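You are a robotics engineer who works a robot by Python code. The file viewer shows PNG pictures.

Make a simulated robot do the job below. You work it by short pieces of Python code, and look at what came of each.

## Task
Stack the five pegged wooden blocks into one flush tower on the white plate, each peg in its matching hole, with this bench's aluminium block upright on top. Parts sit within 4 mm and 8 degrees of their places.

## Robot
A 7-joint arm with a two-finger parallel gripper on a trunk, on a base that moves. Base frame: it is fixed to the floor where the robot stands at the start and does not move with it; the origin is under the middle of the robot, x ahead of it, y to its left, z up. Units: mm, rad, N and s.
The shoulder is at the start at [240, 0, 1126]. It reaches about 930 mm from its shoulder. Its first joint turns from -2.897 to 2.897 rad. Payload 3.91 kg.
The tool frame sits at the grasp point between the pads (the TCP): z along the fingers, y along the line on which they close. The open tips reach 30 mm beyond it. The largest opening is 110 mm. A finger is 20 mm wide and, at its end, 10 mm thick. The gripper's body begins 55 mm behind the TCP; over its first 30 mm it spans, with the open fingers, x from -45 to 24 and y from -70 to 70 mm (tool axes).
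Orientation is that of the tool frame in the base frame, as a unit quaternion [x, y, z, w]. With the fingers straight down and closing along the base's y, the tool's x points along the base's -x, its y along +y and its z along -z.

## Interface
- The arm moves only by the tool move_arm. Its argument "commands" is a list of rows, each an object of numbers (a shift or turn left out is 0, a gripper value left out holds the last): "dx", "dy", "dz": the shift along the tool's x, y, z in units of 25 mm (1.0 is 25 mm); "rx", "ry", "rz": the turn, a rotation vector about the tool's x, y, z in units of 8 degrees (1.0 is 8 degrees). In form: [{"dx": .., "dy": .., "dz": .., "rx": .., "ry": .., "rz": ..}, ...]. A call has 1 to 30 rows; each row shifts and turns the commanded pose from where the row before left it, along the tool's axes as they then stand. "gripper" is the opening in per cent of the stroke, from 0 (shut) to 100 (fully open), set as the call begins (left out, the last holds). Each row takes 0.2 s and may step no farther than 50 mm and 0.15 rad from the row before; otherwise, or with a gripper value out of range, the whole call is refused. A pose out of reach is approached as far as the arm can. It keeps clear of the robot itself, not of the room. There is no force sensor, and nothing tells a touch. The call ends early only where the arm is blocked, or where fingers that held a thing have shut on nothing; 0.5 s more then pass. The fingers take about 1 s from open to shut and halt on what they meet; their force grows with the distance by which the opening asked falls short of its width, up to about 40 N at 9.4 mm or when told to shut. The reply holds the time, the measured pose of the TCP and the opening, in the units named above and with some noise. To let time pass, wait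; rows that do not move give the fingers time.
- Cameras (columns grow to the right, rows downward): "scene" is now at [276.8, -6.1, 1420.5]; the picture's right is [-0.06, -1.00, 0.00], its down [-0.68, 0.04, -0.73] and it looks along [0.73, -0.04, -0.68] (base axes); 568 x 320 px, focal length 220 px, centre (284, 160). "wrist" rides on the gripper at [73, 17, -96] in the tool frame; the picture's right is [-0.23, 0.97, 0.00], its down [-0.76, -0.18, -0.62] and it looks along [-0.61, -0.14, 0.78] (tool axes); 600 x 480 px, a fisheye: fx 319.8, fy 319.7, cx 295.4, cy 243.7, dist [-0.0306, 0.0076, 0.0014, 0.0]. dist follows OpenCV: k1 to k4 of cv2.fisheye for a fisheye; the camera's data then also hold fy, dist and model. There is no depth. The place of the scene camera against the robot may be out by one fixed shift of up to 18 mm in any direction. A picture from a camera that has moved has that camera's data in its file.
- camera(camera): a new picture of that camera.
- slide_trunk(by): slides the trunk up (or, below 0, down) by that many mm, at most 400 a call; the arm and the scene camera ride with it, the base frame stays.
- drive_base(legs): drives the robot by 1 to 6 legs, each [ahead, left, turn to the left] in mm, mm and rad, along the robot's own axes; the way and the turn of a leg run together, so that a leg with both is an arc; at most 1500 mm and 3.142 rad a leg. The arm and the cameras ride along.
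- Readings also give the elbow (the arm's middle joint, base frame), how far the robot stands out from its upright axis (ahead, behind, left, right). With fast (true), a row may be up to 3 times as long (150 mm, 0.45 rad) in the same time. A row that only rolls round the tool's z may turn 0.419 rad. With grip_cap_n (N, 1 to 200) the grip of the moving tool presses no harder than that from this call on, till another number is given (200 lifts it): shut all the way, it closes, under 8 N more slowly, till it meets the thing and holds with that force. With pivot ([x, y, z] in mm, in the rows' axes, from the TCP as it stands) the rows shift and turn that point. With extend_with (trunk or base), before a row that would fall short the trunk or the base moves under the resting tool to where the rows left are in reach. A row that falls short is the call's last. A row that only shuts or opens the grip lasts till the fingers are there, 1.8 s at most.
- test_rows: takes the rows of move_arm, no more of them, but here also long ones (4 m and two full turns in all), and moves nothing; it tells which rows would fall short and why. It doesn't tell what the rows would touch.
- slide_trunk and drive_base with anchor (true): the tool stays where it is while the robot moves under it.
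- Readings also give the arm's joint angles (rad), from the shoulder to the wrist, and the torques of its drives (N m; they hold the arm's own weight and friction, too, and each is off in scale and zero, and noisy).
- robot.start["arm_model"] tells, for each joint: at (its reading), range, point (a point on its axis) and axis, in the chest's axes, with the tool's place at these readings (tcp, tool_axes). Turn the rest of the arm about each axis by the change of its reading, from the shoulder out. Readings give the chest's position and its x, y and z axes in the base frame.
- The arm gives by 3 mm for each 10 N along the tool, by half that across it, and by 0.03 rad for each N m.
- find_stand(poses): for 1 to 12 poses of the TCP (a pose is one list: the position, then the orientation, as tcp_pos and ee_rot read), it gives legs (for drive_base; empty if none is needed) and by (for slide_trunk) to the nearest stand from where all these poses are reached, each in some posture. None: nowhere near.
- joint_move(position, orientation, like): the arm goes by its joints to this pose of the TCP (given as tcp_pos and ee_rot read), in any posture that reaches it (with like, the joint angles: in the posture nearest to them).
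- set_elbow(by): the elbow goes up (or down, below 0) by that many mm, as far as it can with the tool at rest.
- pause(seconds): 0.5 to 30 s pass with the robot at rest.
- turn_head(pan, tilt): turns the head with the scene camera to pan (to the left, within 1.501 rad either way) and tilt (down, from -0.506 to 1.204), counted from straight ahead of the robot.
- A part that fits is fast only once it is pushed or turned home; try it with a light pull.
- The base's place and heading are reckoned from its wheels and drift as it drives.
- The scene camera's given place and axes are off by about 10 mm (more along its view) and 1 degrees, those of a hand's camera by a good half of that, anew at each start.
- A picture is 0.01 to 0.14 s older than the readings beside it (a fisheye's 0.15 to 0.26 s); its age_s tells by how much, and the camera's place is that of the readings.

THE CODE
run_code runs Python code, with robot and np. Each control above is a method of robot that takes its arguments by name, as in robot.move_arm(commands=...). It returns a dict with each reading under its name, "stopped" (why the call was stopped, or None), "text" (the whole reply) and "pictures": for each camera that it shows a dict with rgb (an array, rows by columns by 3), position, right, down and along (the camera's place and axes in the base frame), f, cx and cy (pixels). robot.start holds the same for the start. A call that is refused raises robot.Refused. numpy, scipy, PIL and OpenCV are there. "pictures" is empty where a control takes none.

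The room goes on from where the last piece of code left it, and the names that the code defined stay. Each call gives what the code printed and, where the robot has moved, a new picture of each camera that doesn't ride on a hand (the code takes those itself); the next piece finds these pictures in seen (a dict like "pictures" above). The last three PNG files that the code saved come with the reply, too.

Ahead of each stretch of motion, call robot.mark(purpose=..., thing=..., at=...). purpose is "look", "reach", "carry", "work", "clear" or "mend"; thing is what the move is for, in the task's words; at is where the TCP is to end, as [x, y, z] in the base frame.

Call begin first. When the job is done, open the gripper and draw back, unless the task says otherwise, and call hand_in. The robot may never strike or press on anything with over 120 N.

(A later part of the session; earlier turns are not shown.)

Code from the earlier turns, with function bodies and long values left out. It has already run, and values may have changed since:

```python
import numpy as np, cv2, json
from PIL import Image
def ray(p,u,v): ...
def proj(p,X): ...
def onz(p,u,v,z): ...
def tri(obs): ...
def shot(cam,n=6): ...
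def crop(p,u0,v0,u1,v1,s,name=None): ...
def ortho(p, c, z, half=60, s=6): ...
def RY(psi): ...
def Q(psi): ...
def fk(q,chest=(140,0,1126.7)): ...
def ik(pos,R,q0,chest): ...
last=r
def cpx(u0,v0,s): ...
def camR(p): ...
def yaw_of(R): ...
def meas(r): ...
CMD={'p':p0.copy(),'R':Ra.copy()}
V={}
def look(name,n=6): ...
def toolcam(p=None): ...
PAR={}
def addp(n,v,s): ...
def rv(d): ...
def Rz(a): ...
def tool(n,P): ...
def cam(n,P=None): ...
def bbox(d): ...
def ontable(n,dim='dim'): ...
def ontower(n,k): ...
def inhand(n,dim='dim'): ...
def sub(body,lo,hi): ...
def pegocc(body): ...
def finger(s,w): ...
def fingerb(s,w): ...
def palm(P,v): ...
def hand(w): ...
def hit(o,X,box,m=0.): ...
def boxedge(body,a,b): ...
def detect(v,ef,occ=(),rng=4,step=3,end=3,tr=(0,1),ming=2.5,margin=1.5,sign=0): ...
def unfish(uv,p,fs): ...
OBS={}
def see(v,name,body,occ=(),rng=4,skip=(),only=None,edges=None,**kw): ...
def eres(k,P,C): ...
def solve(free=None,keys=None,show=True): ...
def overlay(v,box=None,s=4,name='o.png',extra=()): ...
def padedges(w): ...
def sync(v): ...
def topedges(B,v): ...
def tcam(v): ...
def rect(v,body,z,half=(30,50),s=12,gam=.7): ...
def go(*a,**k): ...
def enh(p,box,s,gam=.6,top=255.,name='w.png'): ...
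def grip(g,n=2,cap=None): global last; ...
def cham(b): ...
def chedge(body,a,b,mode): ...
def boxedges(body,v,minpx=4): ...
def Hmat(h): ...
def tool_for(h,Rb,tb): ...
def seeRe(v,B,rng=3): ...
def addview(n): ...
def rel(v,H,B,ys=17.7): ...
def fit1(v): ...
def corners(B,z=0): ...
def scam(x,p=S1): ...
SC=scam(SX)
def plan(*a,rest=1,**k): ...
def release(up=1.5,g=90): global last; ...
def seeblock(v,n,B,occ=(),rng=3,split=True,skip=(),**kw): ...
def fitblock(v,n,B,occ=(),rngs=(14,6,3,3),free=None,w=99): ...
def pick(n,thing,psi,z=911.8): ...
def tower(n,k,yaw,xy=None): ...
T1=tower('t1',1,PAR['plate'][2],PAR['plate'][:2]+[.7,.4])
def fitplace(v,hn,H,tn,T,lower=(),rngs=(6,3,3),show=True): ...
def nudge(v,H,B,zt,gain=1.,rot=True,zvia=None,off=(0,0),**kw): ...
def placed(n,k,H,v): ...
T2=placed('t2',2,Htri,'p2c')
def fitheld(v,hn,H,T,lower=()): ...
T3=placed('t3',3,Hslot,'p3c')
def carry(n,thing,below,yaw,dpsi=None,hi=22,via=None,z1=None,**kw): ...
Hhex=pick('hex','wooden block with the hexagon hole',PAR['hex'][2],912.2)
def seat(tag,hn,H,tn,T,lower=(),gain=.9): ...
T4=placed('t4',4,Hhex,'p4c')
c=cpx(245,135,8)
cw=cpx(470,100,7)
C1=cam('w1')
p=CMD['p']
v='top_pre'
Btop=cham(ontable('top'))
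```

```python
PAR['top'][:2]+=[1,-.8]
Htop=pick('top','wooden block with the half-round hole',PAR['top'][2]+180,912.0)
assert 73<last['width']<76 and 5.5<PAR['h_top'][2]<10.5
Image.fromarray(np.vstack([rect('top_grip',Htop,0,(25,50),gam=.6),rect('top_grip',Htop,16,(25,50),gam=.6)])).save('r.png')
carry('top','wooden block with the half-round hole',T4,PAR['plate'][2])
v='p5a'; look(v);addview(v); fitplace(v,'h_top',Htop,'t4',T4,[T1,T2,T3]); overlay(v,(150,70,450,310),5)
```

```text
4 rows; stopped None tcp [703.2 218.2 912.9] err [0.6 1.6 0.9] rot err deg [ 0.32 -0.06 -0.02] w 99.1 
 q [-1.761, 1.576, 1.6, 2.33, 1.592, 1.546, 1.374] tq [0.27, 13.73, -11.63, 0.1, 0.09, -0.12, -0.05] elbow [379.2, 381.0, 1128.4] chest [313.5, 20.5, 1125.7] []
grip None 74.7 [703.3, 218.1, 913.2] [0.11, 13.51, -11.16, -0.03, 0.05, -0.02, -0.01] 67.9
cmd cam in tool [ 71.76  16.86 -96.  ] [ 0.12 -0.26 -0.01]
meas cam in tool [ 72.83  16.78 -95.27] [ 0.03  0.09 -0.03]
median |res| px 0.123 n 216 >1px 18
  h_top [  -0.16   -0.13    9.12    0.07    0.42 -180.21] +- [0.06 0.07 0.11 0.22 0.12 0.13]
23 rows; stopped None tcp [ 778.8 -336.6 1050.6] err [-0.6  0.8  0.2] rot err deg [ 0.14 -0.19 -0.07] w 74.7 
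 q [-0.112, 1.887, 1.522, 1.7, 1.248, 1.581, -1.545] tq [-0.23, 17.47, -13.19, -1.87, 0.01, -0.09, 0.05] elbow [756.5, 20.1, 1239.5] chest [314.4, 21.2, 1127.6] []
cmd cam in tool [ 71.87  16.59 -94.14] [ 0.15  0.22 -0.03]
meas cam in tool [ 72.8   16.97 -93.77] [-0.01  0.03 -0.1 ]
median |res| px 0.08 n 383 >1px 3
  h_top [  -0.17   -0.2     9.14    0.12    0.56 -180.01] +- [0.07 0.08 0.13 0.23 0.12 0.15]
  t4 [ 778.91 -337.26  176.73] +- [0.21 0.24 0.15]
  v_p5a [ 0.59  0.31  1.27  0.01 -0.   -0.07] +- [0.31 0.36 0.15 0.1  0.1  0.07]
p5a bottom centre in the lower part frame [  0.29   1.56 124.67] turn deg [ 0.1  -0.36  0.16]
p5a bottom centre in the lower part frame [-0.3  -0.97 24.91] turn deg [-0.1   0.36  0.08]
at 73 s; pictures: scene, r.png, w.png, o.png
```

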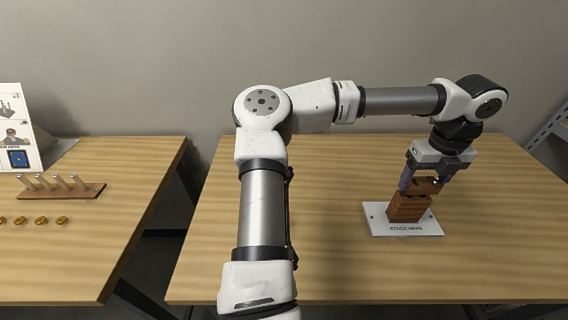

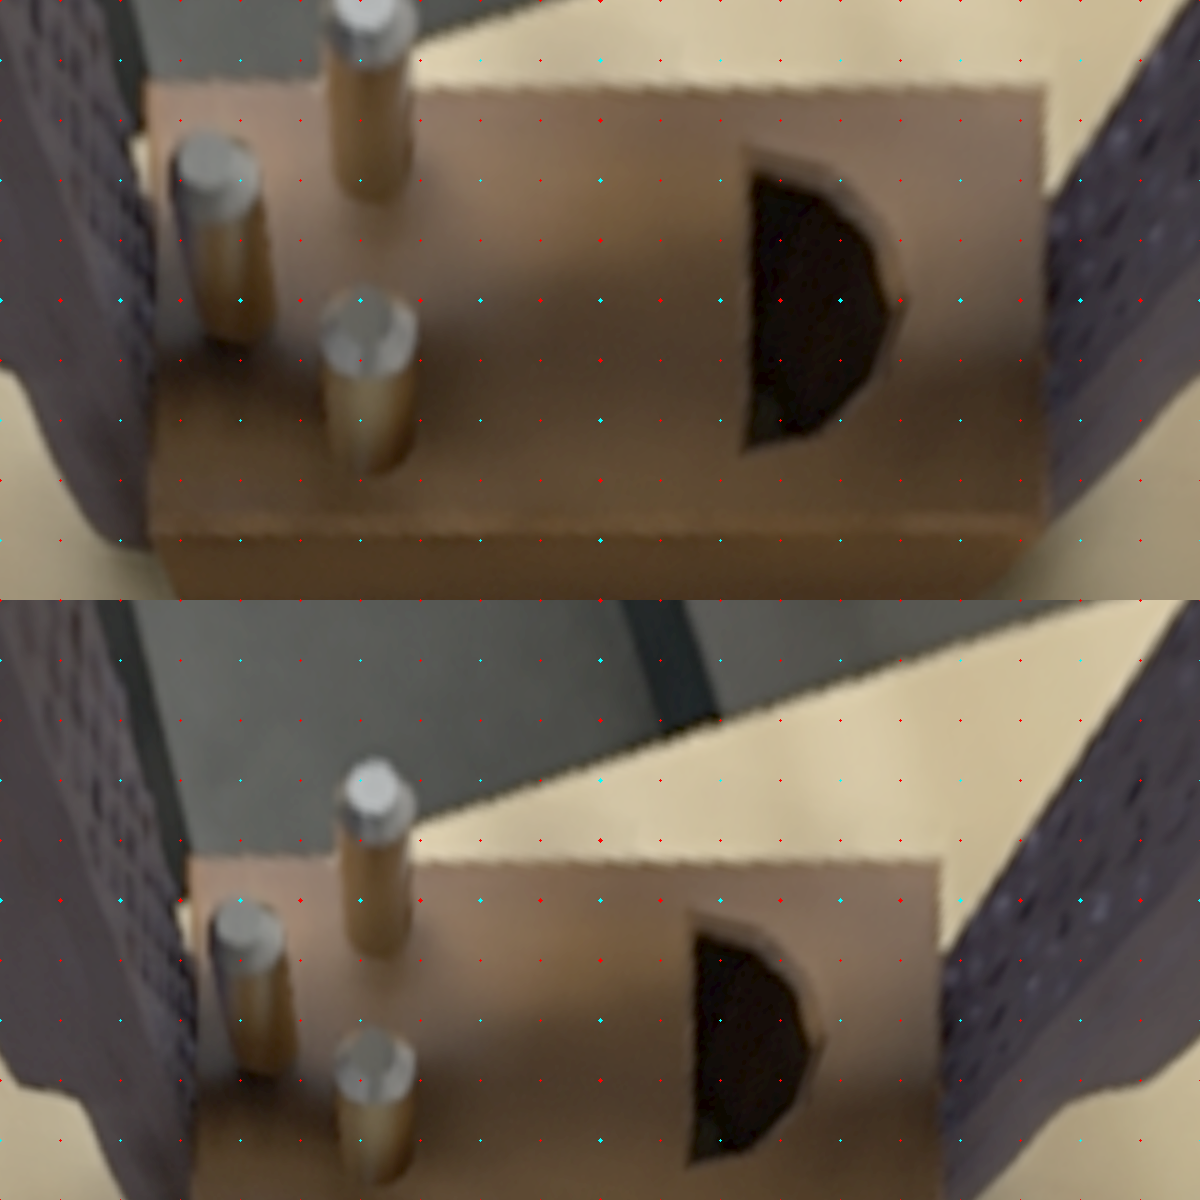

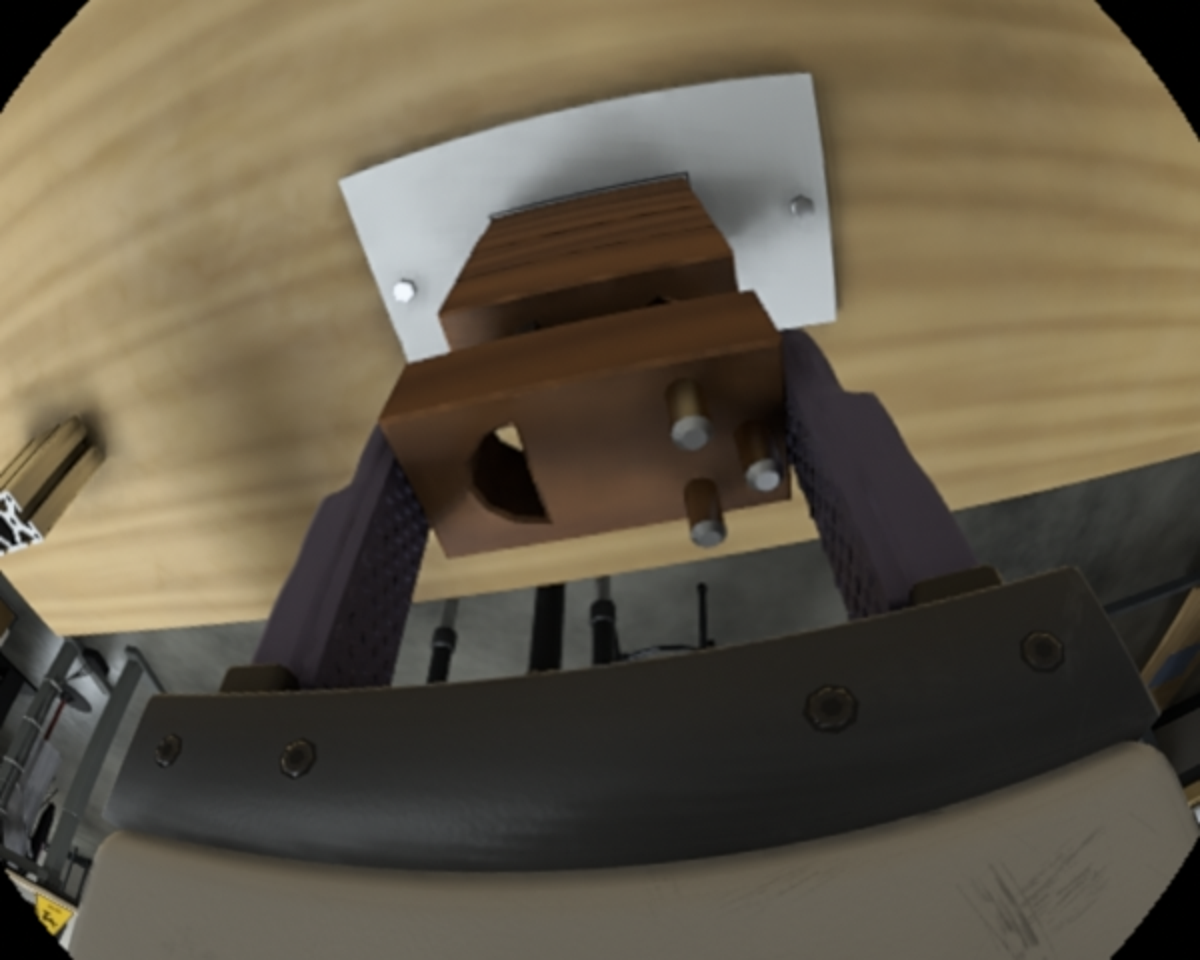

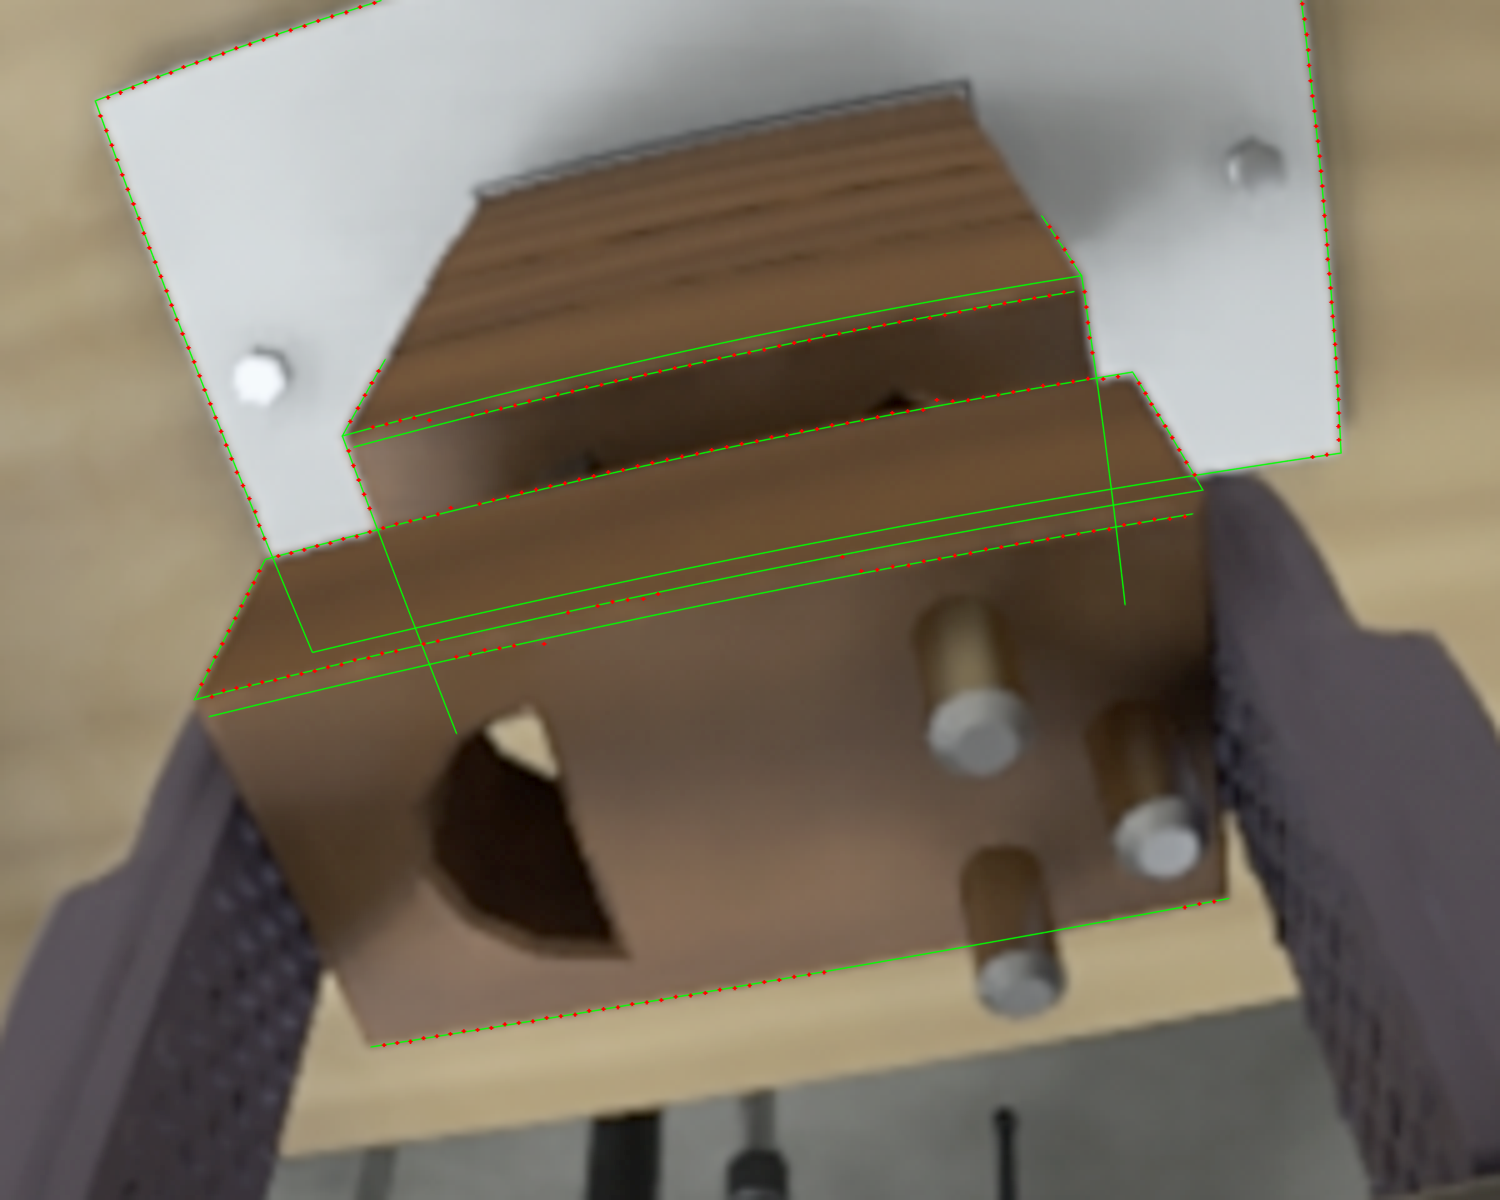

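```python
print(seat('p5','h_top',Htop,'t4',T4,[T1,T2,T3],1.0))
```

```text
p5a bottom centre in the lower part frame [-0.3  -0.97 24.91] turn deg [-0.1   0.36  0.08]
5 rows; stopped None tcp [ 777.9 -337.  1034.7] err [-1.3  1.3 -0.8] rot err deg [0.24 0.01 0.01] w 74.7 
 q [-0.11, 1.868, 1.541, 1.709, 1.26, 1.562, -1.548] tq [0.47, 17.21, -12.39, -1.9, 0.16, -0.13, -0.04] elbow [759.1, 20.9, 1232.3] chest [314.5, 21.2, 1127.6] []
cmd cam in tool [ 72.76  16.87 -94.09] [ 0.29 -0.01  0.03]
meas cam in tool [ 74.09  17.67 -95.02] [0.05 0.02 0.05]
median |res| px 0.085 n 318 >1px 0
  h_top [  -0.16   -0.21    9.17    0.24    0.63 -179.95] +- [0.07 0.09 0.14 0.3  0.13 0.17]
p5b bottom centre in the lower part frame [ -0.54   0.58 109.36] turn deg [0.01 0.17 0.14]
p5b bottom centre in the lower part frame [0.53 0.   9.61] turn deg [-0.01 -0.17  0.07]
p5b bottom centre in the lower part frame [0.53 0.   9.61] turn deg [-0.01 -0.17  0.07]
5 rows; stopped None tcp [ 780.  -336.6 1023.3] err [ 0.5  1.7 -1.6] rot err deg [ 0.12 -0.21  0.01] w 74.7 
 q [-0.11, 1.857, 1.555, 1.717, 1.276, 1.546, -1.552] tq [0.56, 16.49, -11.23, -2.08, -0.06, 0.05, 0.04] elbow [760.3, 23.4, 1229.3] chest [314.4, 21.3, 1127.6] []
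cmd cam in tool [ 71.97  15.5  -96.88] [ 0.15  0.25 -0.02]
meas cam in tool [ 71.89  16.98 -98.26] [ 0.01  0.05 -0.  ]
median |res| px 0.087 n 323 >1px 38
  h_top [  -0.14   -0.24    9.13    0.37    0.56 -179.84] +- [0.08 0.09 0.15 0.31 0.15 0.2 ]
p5c bottom centre in the lower part frame [-0.05  1.24 99.79] turn deg [-0.27 -0.01  0.28]
p5c bottom centre in the lower part frame [ 0.05 -0.65  0.03] turn deg [0.27 0.01 0.2 ]
True
at 75 s; pictures: scene, w.png, o.png
```

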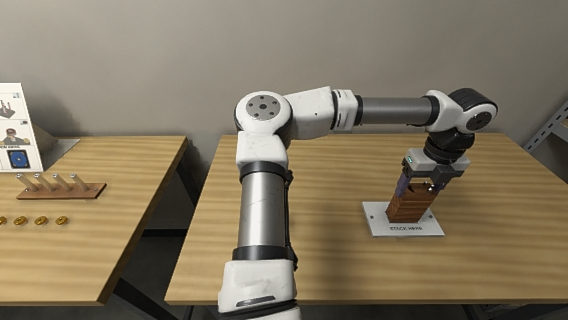

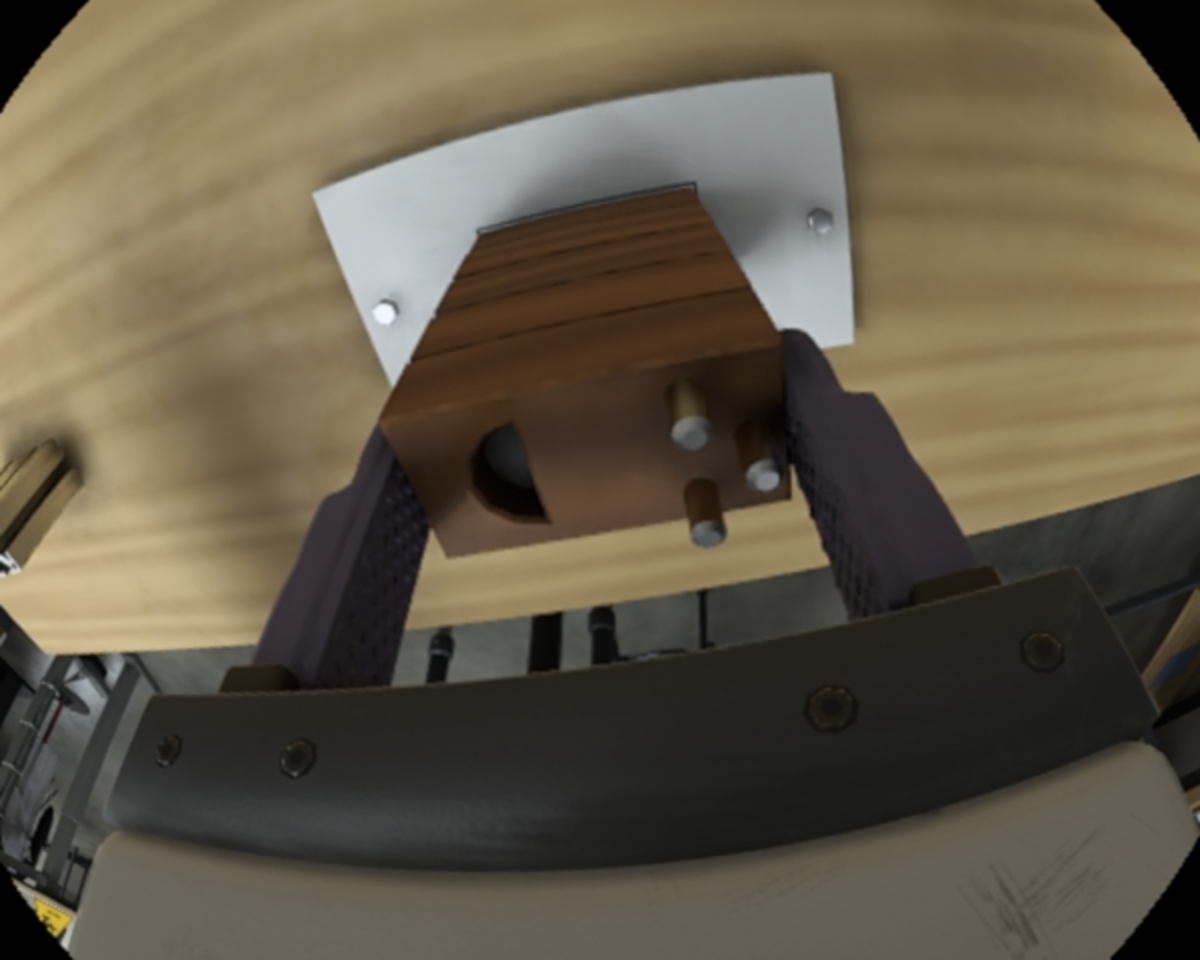

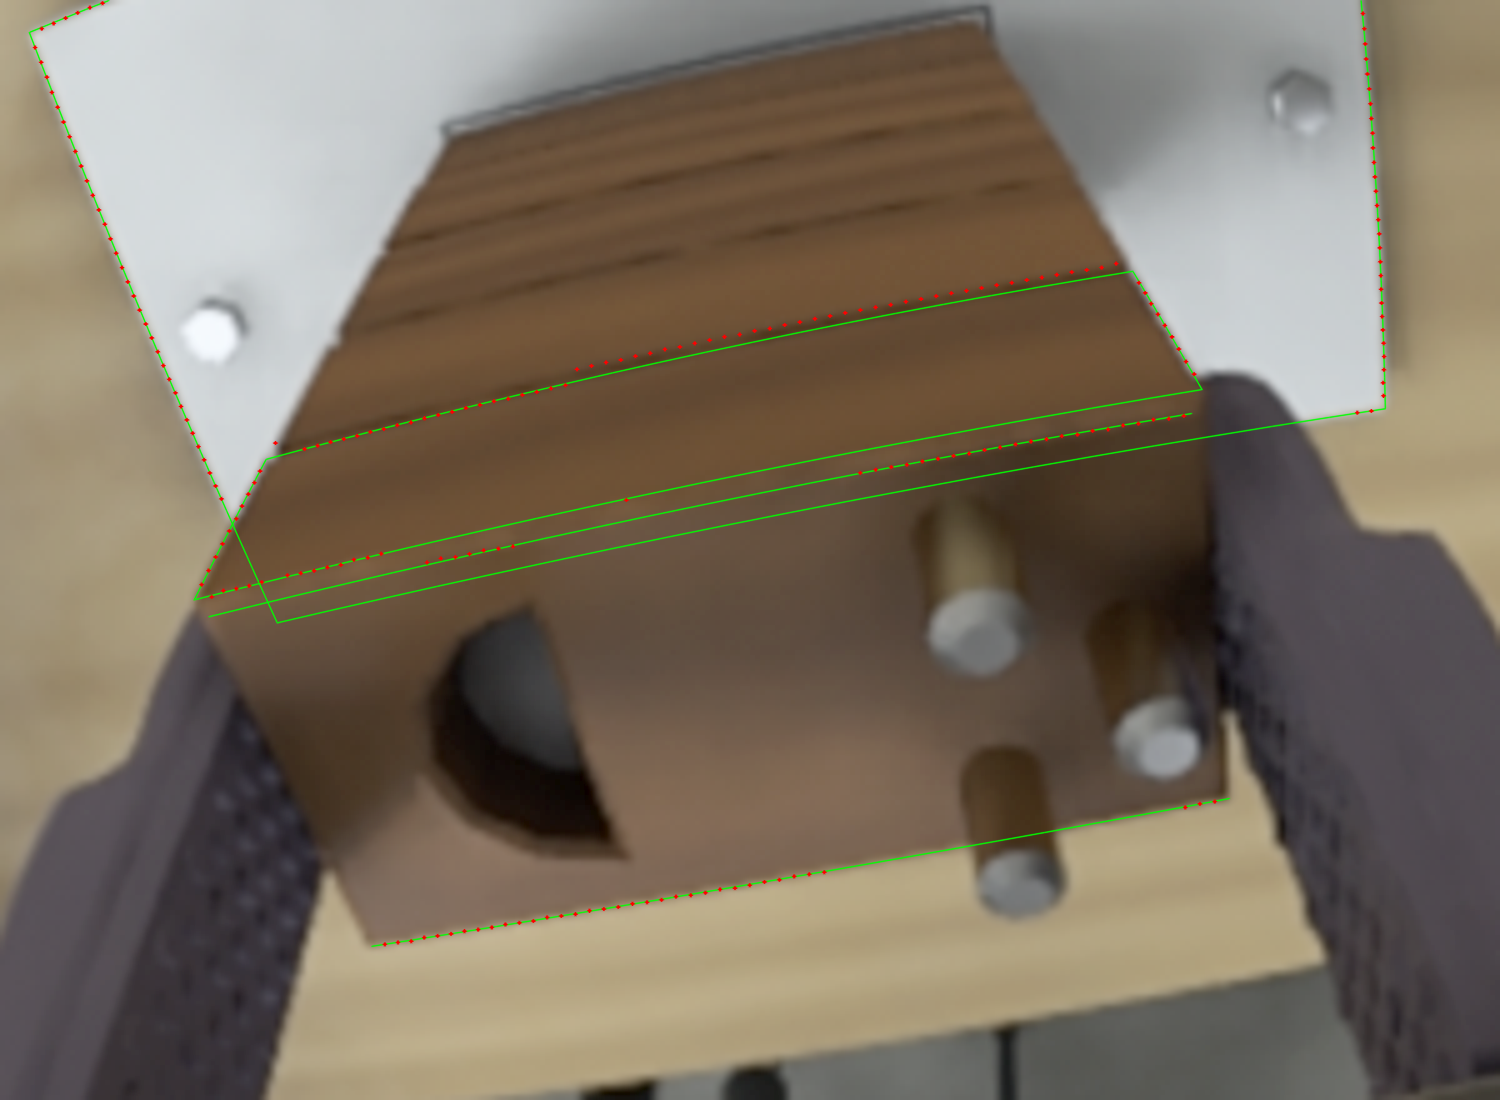

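```python
T5=placed('t5',5,Htop,'p5c'); print(PAR['t5'])
robot.mark(purpose='clear',thing='wooden block with the half-round hole',at=list((CMD['p']+[0,0,60]).round(1)))
release(1.0)
robot.mark(purpose='reach',thing='aluminium block',at=[779,31,950])
p=CMD['p']; go([p+[0,0,95],[779,24,1075],[779,31,1008]],psi=177,turn=(.2,.9),vmax=45,rest=2)
v='alu_pre'; look(v);addview(v)
addp('alu',[779,31,-3],20); addp('adim',[37.8,75.5,80],[2,2,8]); Balu=ontable('alu','adim')
Image.fromarray(rect(v,Balu,0,(35,55),gam=.8)).save('r.png'); enh(V[v],(190,90,410,280),7,gam=.8,name='o.png')
```

```text
[ 778.90384907 -336.48573611   -3.06907226]
release None 98.9 [780.0, -336.6, 1023.4] 76.4
15 rows; stopped None tcp [ 780.    34.2 1008.2] err [1.  3.2 0.2] rot err deg [-0.   -0.11 -0.09] w 98.9 
 q [-1.18, 1.724, 1.384, 2.241, 1.335, 1.618, -1.031] tq [0.26, 14.22, -11.82, -1.35, 0.01, -0.01, -0.05] elbow [582.5, 333.9, 1186.1] chest [313.4, 23.1, 1126.8] []
cmd cam in tool [ 72.95  14.3  -95.4 ] [-0.02  0.08  0.05]
meas cam in tool [ 72.34  17.43 -95.06] [-0.02 -0.04 -0.04]
at 80 s; pictures: scene, w.png, r.png, o.png
```

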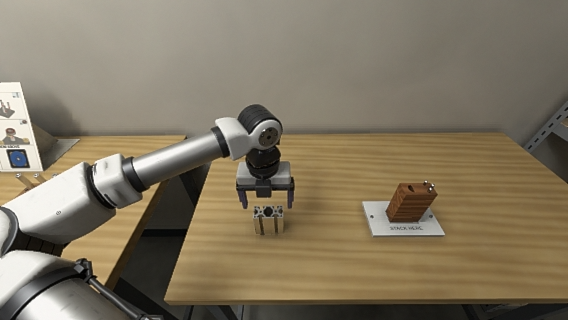

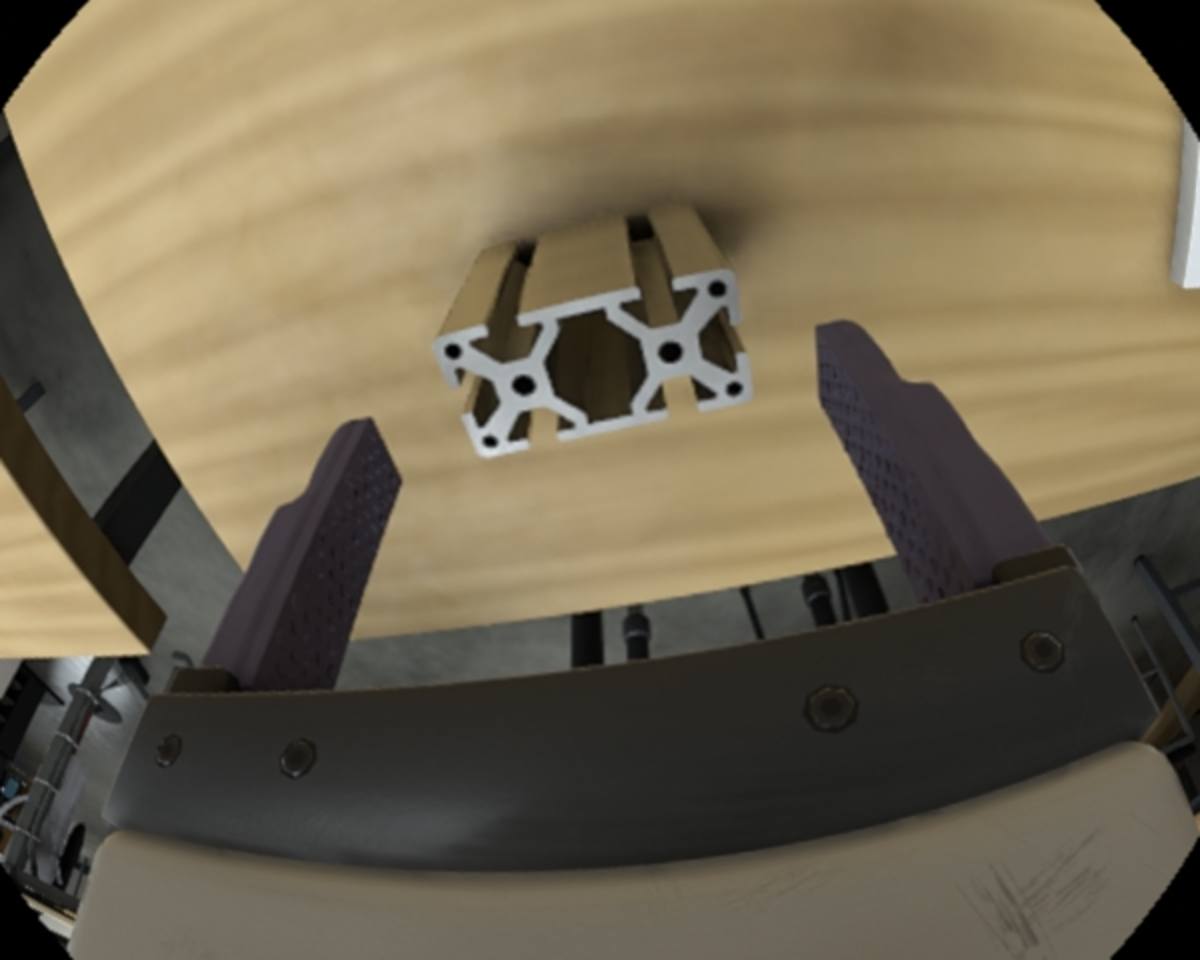

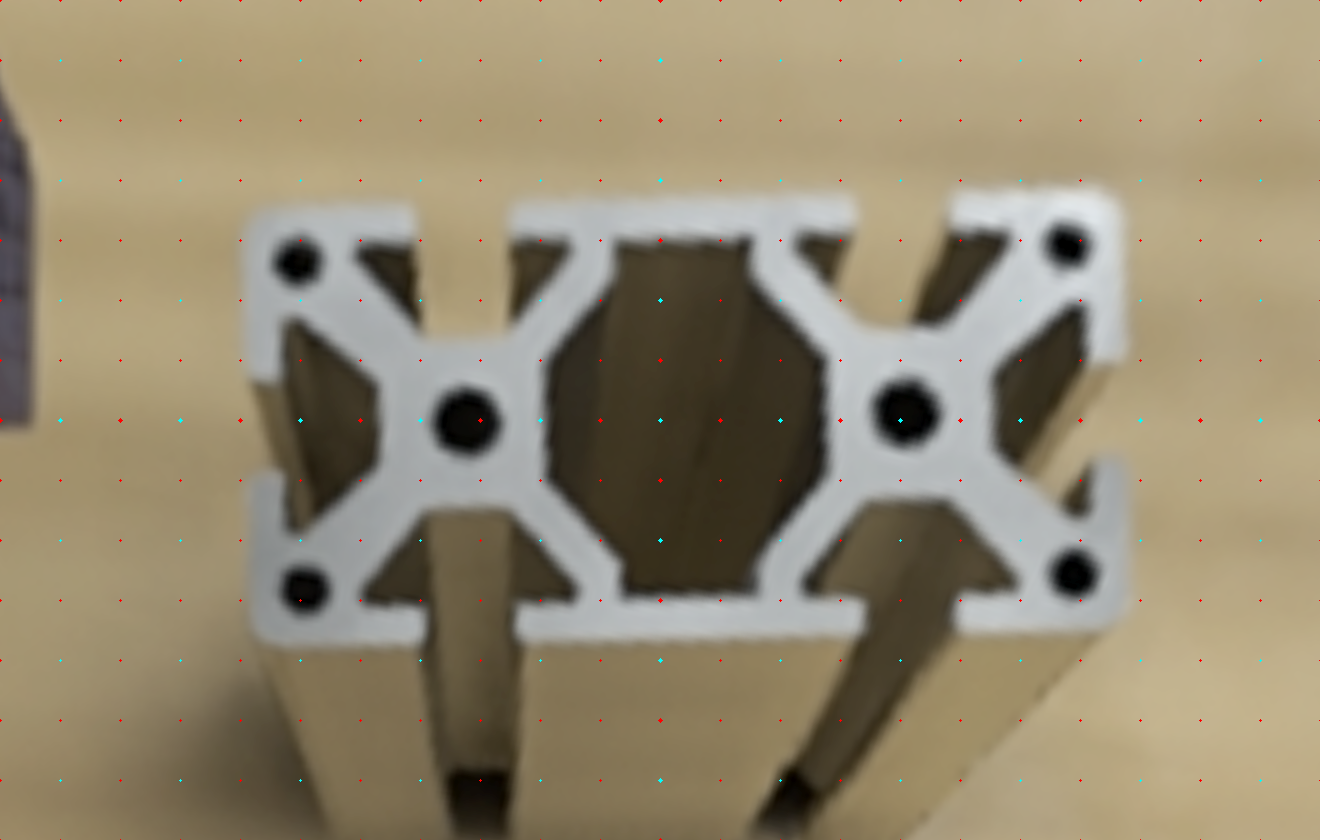

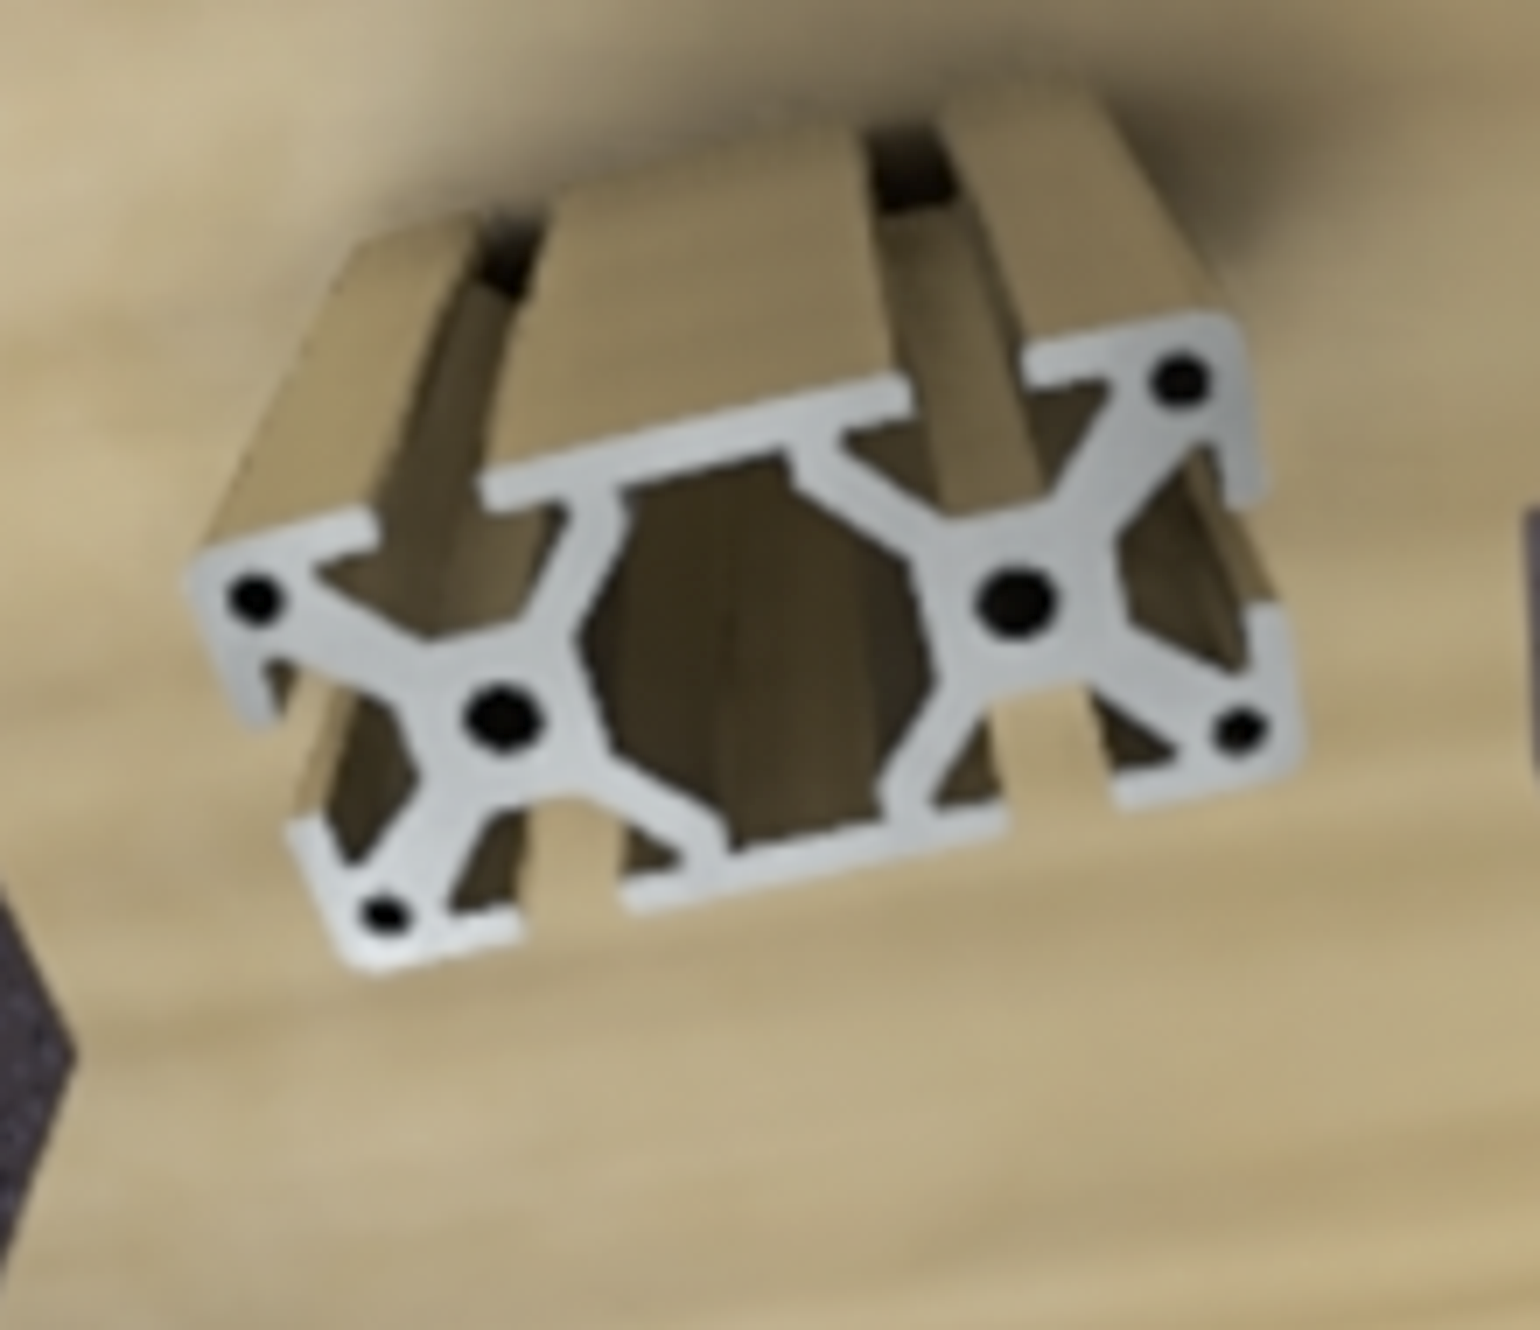

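```python
addp('adim',[37.8,75.5,75.5],[.5,.3,4]); addp('ageo',[18.88,33.0,14.1,4.15,7.3],[.2,.5,.5,.5,.5]); PAR['alu']=np.array([776.3,33.7,-1.8])
def lineof(body,fa,fb):
    def f(P,v,C=None):
        if C is None: B=body(P,v)
        else:
            if (id(body),v) not in C: C[(id(body),v)]=body(P,v)
            B=C[(id(body),v)]
        return B[1]+B[0]@np.array(fa(P)),B[1]+B[0]@np.array(fb(P))
    return f
def seealu(v,n,B,occ=(),rng=3,bottom=True):
    E={}; W=lambda P:P['adim'][0]/2; L=lambda P:P['adim'][1]/2; H=lambda P:P['adim'][2]
    for s in(-1,1):
        for i,(a,b) in enumerate([(-34,-24),(-14,14),(24,34)]): E['top%d_%d'%(s,i)]=lineof(B,lambda P,s=s,a=a:[s*W(P),a,0],lambda P,s=s,b=b:[s*W(P),b,0])
        for i,(a,b) in enumerate([(-16,-5),(5,16)]): E['end%d_%d'%(s,i)]=lineof(B,lambda P,s=s,a=a:[a,s*L(P),0],lambda P,s=s,b=b:[b,s*L(P),0])
        for k in(-1,1): E['slot%d_%d'%(s,k)]=lineof(B,lambda P,s=s,k=k:[W(P),s*P['ageo'][0]+k*P['ageo'][3],-2],lambda P,s=s,k=k:[W(P),s*P['ageo'][0]+k*P['ageo'][3],-H(P)])
    if bottom:
        for i,(a,b) in enumerate([(-34,-24),(-14,14),(24,34)]): E['bot%d'%i]=lineof(B,lambda P,a=a:[W(P),a,-H(P)],lambda P,b=b:[W(P),b,-H(P)])
    see(v,n,B,occ,rng,edges=E,end=2)
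    R,t,_,_=B(PAR,v); c=cam(v); g=np.arange(-4,4.01,.1); gx,gy=np.meshgrid(g,g,indexing='ij')
    pts=[(lambda P,s=s:np.array([0,s*P['ageo'][0],0]),4) for s in(-1,1)]+[(lambda P,s=s,k=k:np.array([k*P['ageo'][2],s*P['ageo'][1],0]),3.1) for s in(-1,1) for k in(-1,1)]
    for i,(fp,rad) in enumerate(pts):
        p=fp(PAR).copy()
        for _ in range(4):
            uv=proj(c,(np.stack([gx,gy,0*gx],-1)+p)@R.T+t).astype(np.float32); im=cv2.remap(V[v]['f32'],uv[...,0],uv[...,1],cv2.INTER_CUBIC).mean(2); m=np.hypot(gx,gy)<rad
            lo_,hi_=np.percentile(im[m],[5,85]); w=np.clip(((lo_+hi_)/2-im)/(hi_-lo_)*4+.5,0,1)*m; p[:2]+=[(w*gx).sum()/w.sum(),(w*gy).sum()/w.sum()]
        uv=np.repeat(proj(c,R@p+t)[None],10,0)
        for j,d in enumerate(np.eye(3)[:2]*2):
            OBS[(v,n,'pt%d_%d'%(i,j))]=dict(ef=lineof(B,lambda P,fp=fp,d=d:fp(P)-d,lambda P,fp=fp,d=d:fp(P)+d),uv=uv,d0=unfish(uv,V[v],1.),d1=(unfish(uv,V[v],1.001)-unfish(uv,V[v],1.))*1000)
v='alu_pre'
for rng in(5,3,2.5):
    seealu(v,'alu',Balu,rng=rng); solve(['alu','adim','ageo','v_'+v],[k for k in OBS if k[0]==v],show=['alu','adim','ageo','v_'+v] if rng<3 else False)
overlay(v,(200,90,400,250),7); print((tool(v,PAR)[1]-CMD['p']).round(2))
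```

```text
median |res| px 0.048 n 263 >1px 9
  alu [776.93  33.79  -1.81] +- [1.03 1.   0.13]
  adim [37.85 75.69 74.98] +- [0.14 0.23 0.64]
  ageo [18.87 33.06 14.07  4.09  7.3 ] +- [0.07 0.11 0.06 0.07 0.5 ]
  v_alu_pre [ 0.01 -0.01 -0.76 -0.01 -0.1  -0.  ] +- [1.   1.   0.75 0.08 0.09 0.12]
[ 0.33  2.51 -1.77]
at 80 s; pictures: o.png
```

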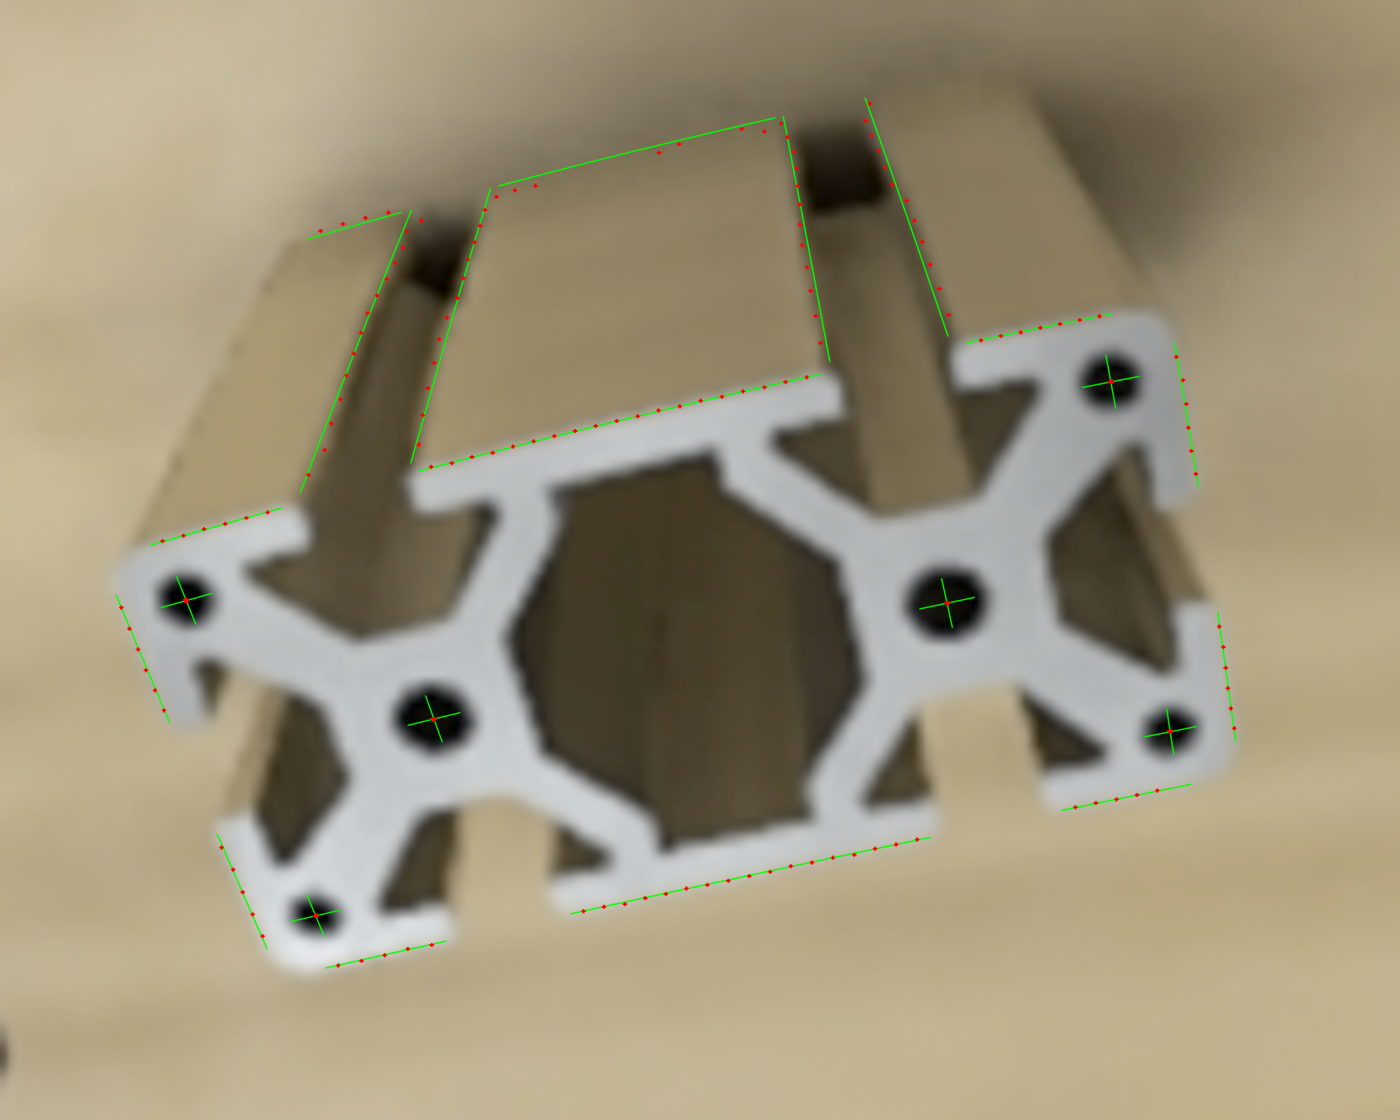

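```python
g=np.array([776.7,31.8,946.]); robot.mark(purpose='reach',thing='aluminium block',at=list(g))
go([g+[0,0,40],g],psi=178.2,vmax=20,turn=(0,.4),rest=0); grip(0,2)
v='alu_grip'; look(v);addview(v)
addp('h_alu',[0,0,-8.5,0,0,180],[3,.5,3,.3,.3,2]); Halu=inhand('h_alu','adim')
for rng in(6,3,2.5):
    seealu(v,'h',Halu,rng=rng)
    for k in [k for k in OBS if k[0]==v and k[2].startswith('end')]: del OBS[k]
    solve(['h_alu'],[k for k in OBS if k[0]==v],show=rng<3)
overlay(v,(160,110,440,310),5)
```

```text
5 rows; stopped None tcp [776.3  34.5 945.4] err [-0.4  2.7 -0.6] rot err deg [-0.11  0.   -0.26] w 98.9 
 q [-1.182, 1.662, 1.538, 2.283, 1.48, 1.536, -1.066] tq [0.36, 13.44, -11.68, -0.79, 0.1, -0.05, -0.01] elbow [585.2, 338.9, 1158.1] chest [313.4, 23.2, 1126.7] []
grip None 76.1 [776.4, 34.4, 945.5] [0.08, 13.3, -11.68, -0.86, 0.04, -0.12, 0.1] 82.1
cmd cam in tool [ 72.7   14.82 -95.9 ] [-0.09  0.01 -0.01]
meas cam in tool [ 73.29  17.56 -96.22] [ 0.02 -0.11 -0.05]
median |res| px 0.144 n 329 >1px 50
  h_alu [  0.78  -0.06  -9.09  -0.09  -0.03 179.77] +- [0.05 0.03 0.05 0.08 0.06 0.07]
at 82 s; pictures: scene, w.png, o.png
```

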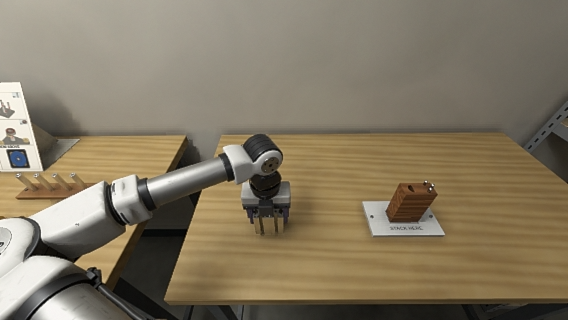

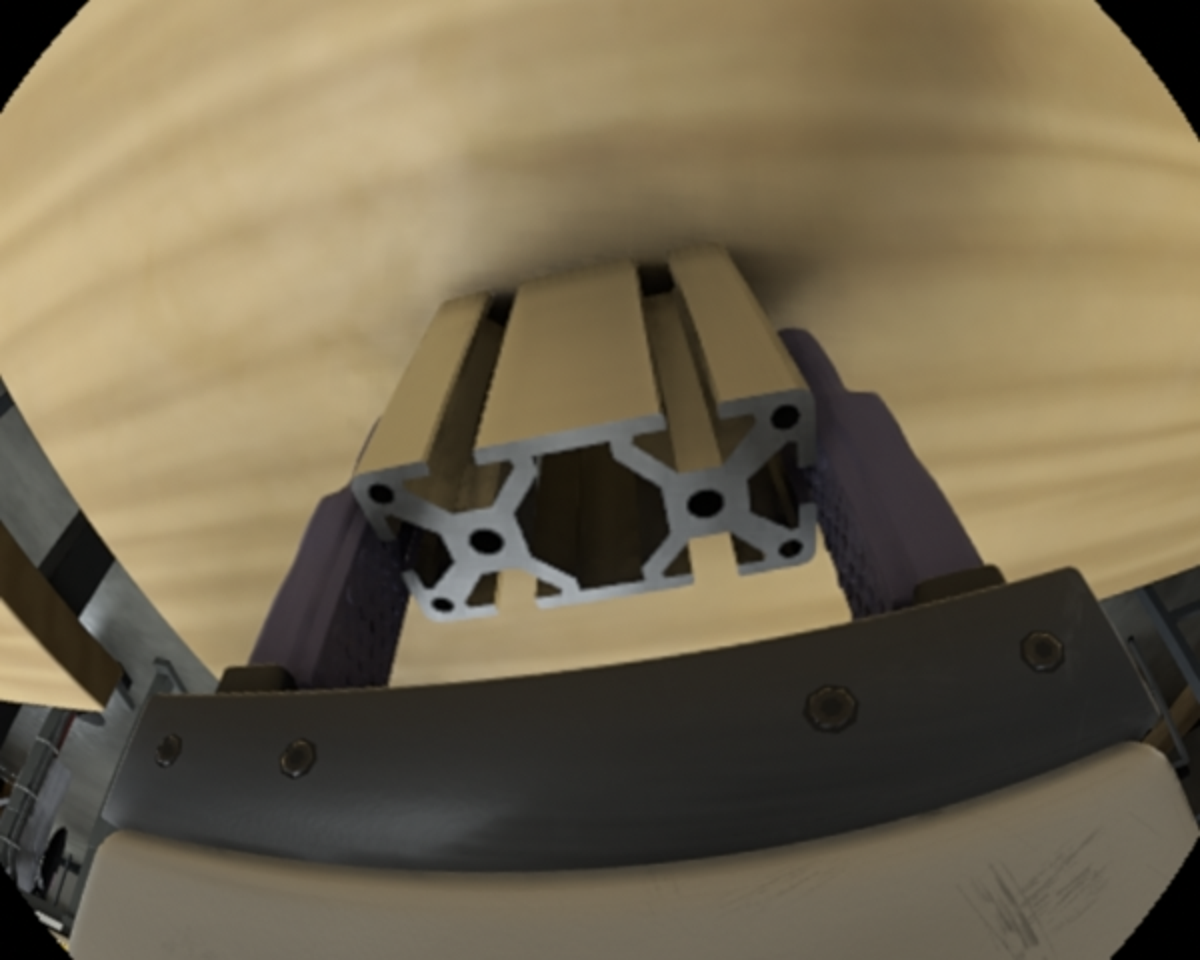

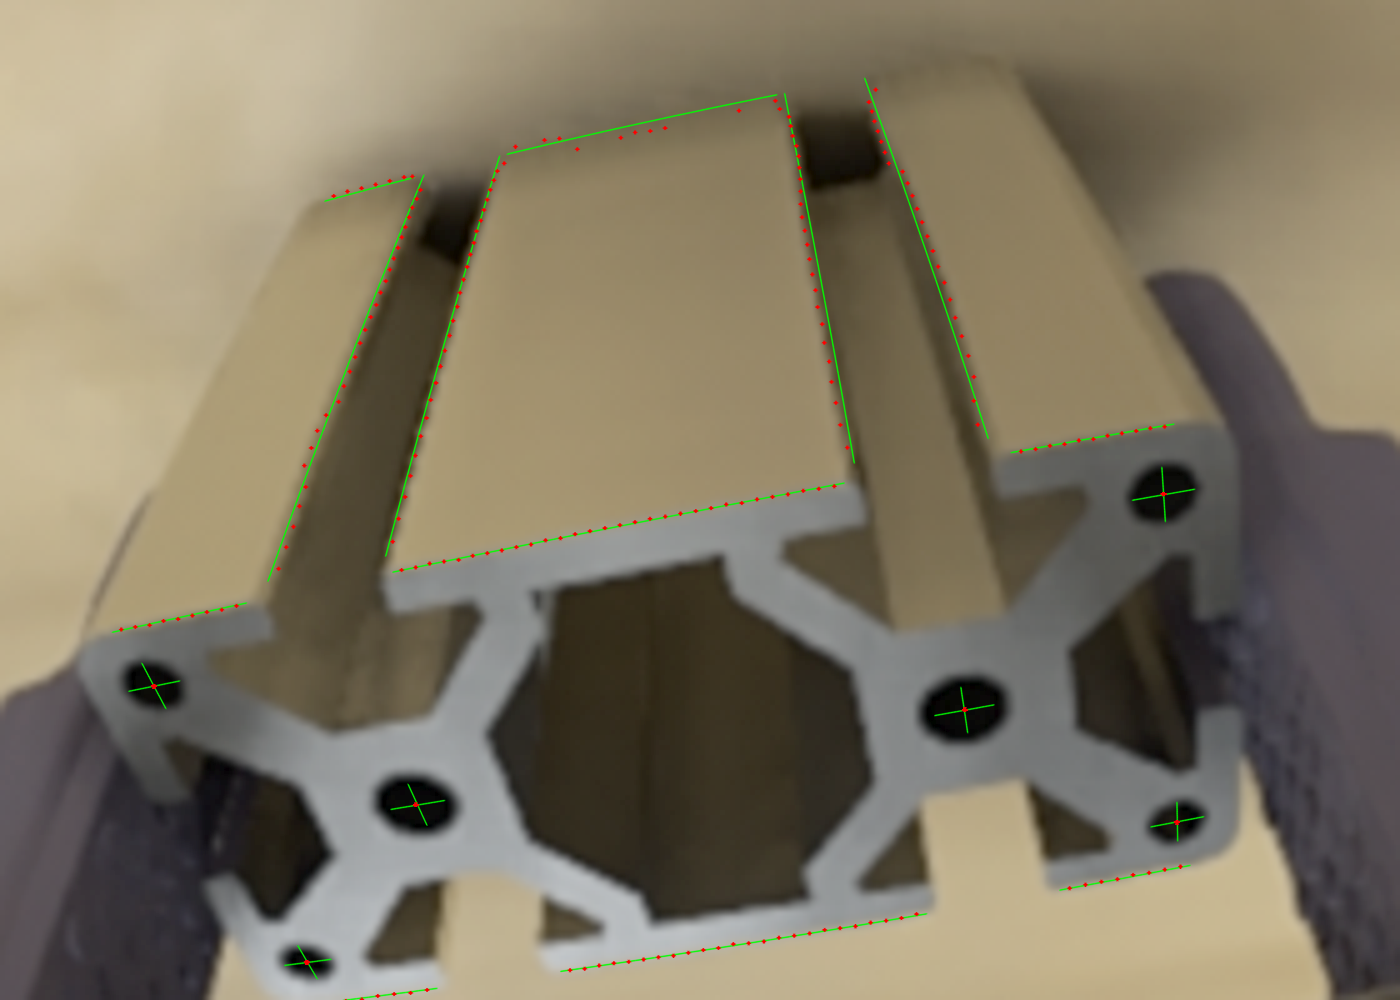

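```python
PAR['adim'][2]=75.4
Rb,tb,_,_=T5(PAR,'w1'); R,t=tool_for(PAR['h_alu'],Rz(PAR['t5'][2]),tb+[0,-1,75.4]); print(t)
robot.mark(purpose='carry',thing='aluminium block',at=list(t.round(1))); p=CMD['p']
go([np.r_[p[:2],1115],t+[0,4,58],t+[0,0,30]],Rb=R,vmax=32,blend=70,rest=2)
v='p6a'; look(v);addview(v)
enh(V[v],(170,70,430,260),6,gam=.7,name='o.png')
```

```text
[ 778.12351244 -337.51616545 1081.5455576 ]
21 rows; stopped None tcp [ 777.2 -338.  1109.2] err [-0.9 -0.5 -2.3] rot err deg [ 0.2   0.03 -0.02] w 76.1 
 q [-0.098, 1.943, 1.429, 1.632, 1.189, 1.682, -1.534] tq [-0.19, 17.59, -13.86, -2.52, 0.06, -0.02, 0.0] elbow [746.1, 19.6, 1261.6] chest [313.4, 23.1, 1127.2] []
cmd cam in tool [ 72.1   17.98 -92.59] [ 0.21 -0.03 -0.05]
meas cam in tool [ 72.95  17.09 -95.04] [ 0.01  0.   -0.07]
at 86 s; pictures: scene, w.png, o.png
```

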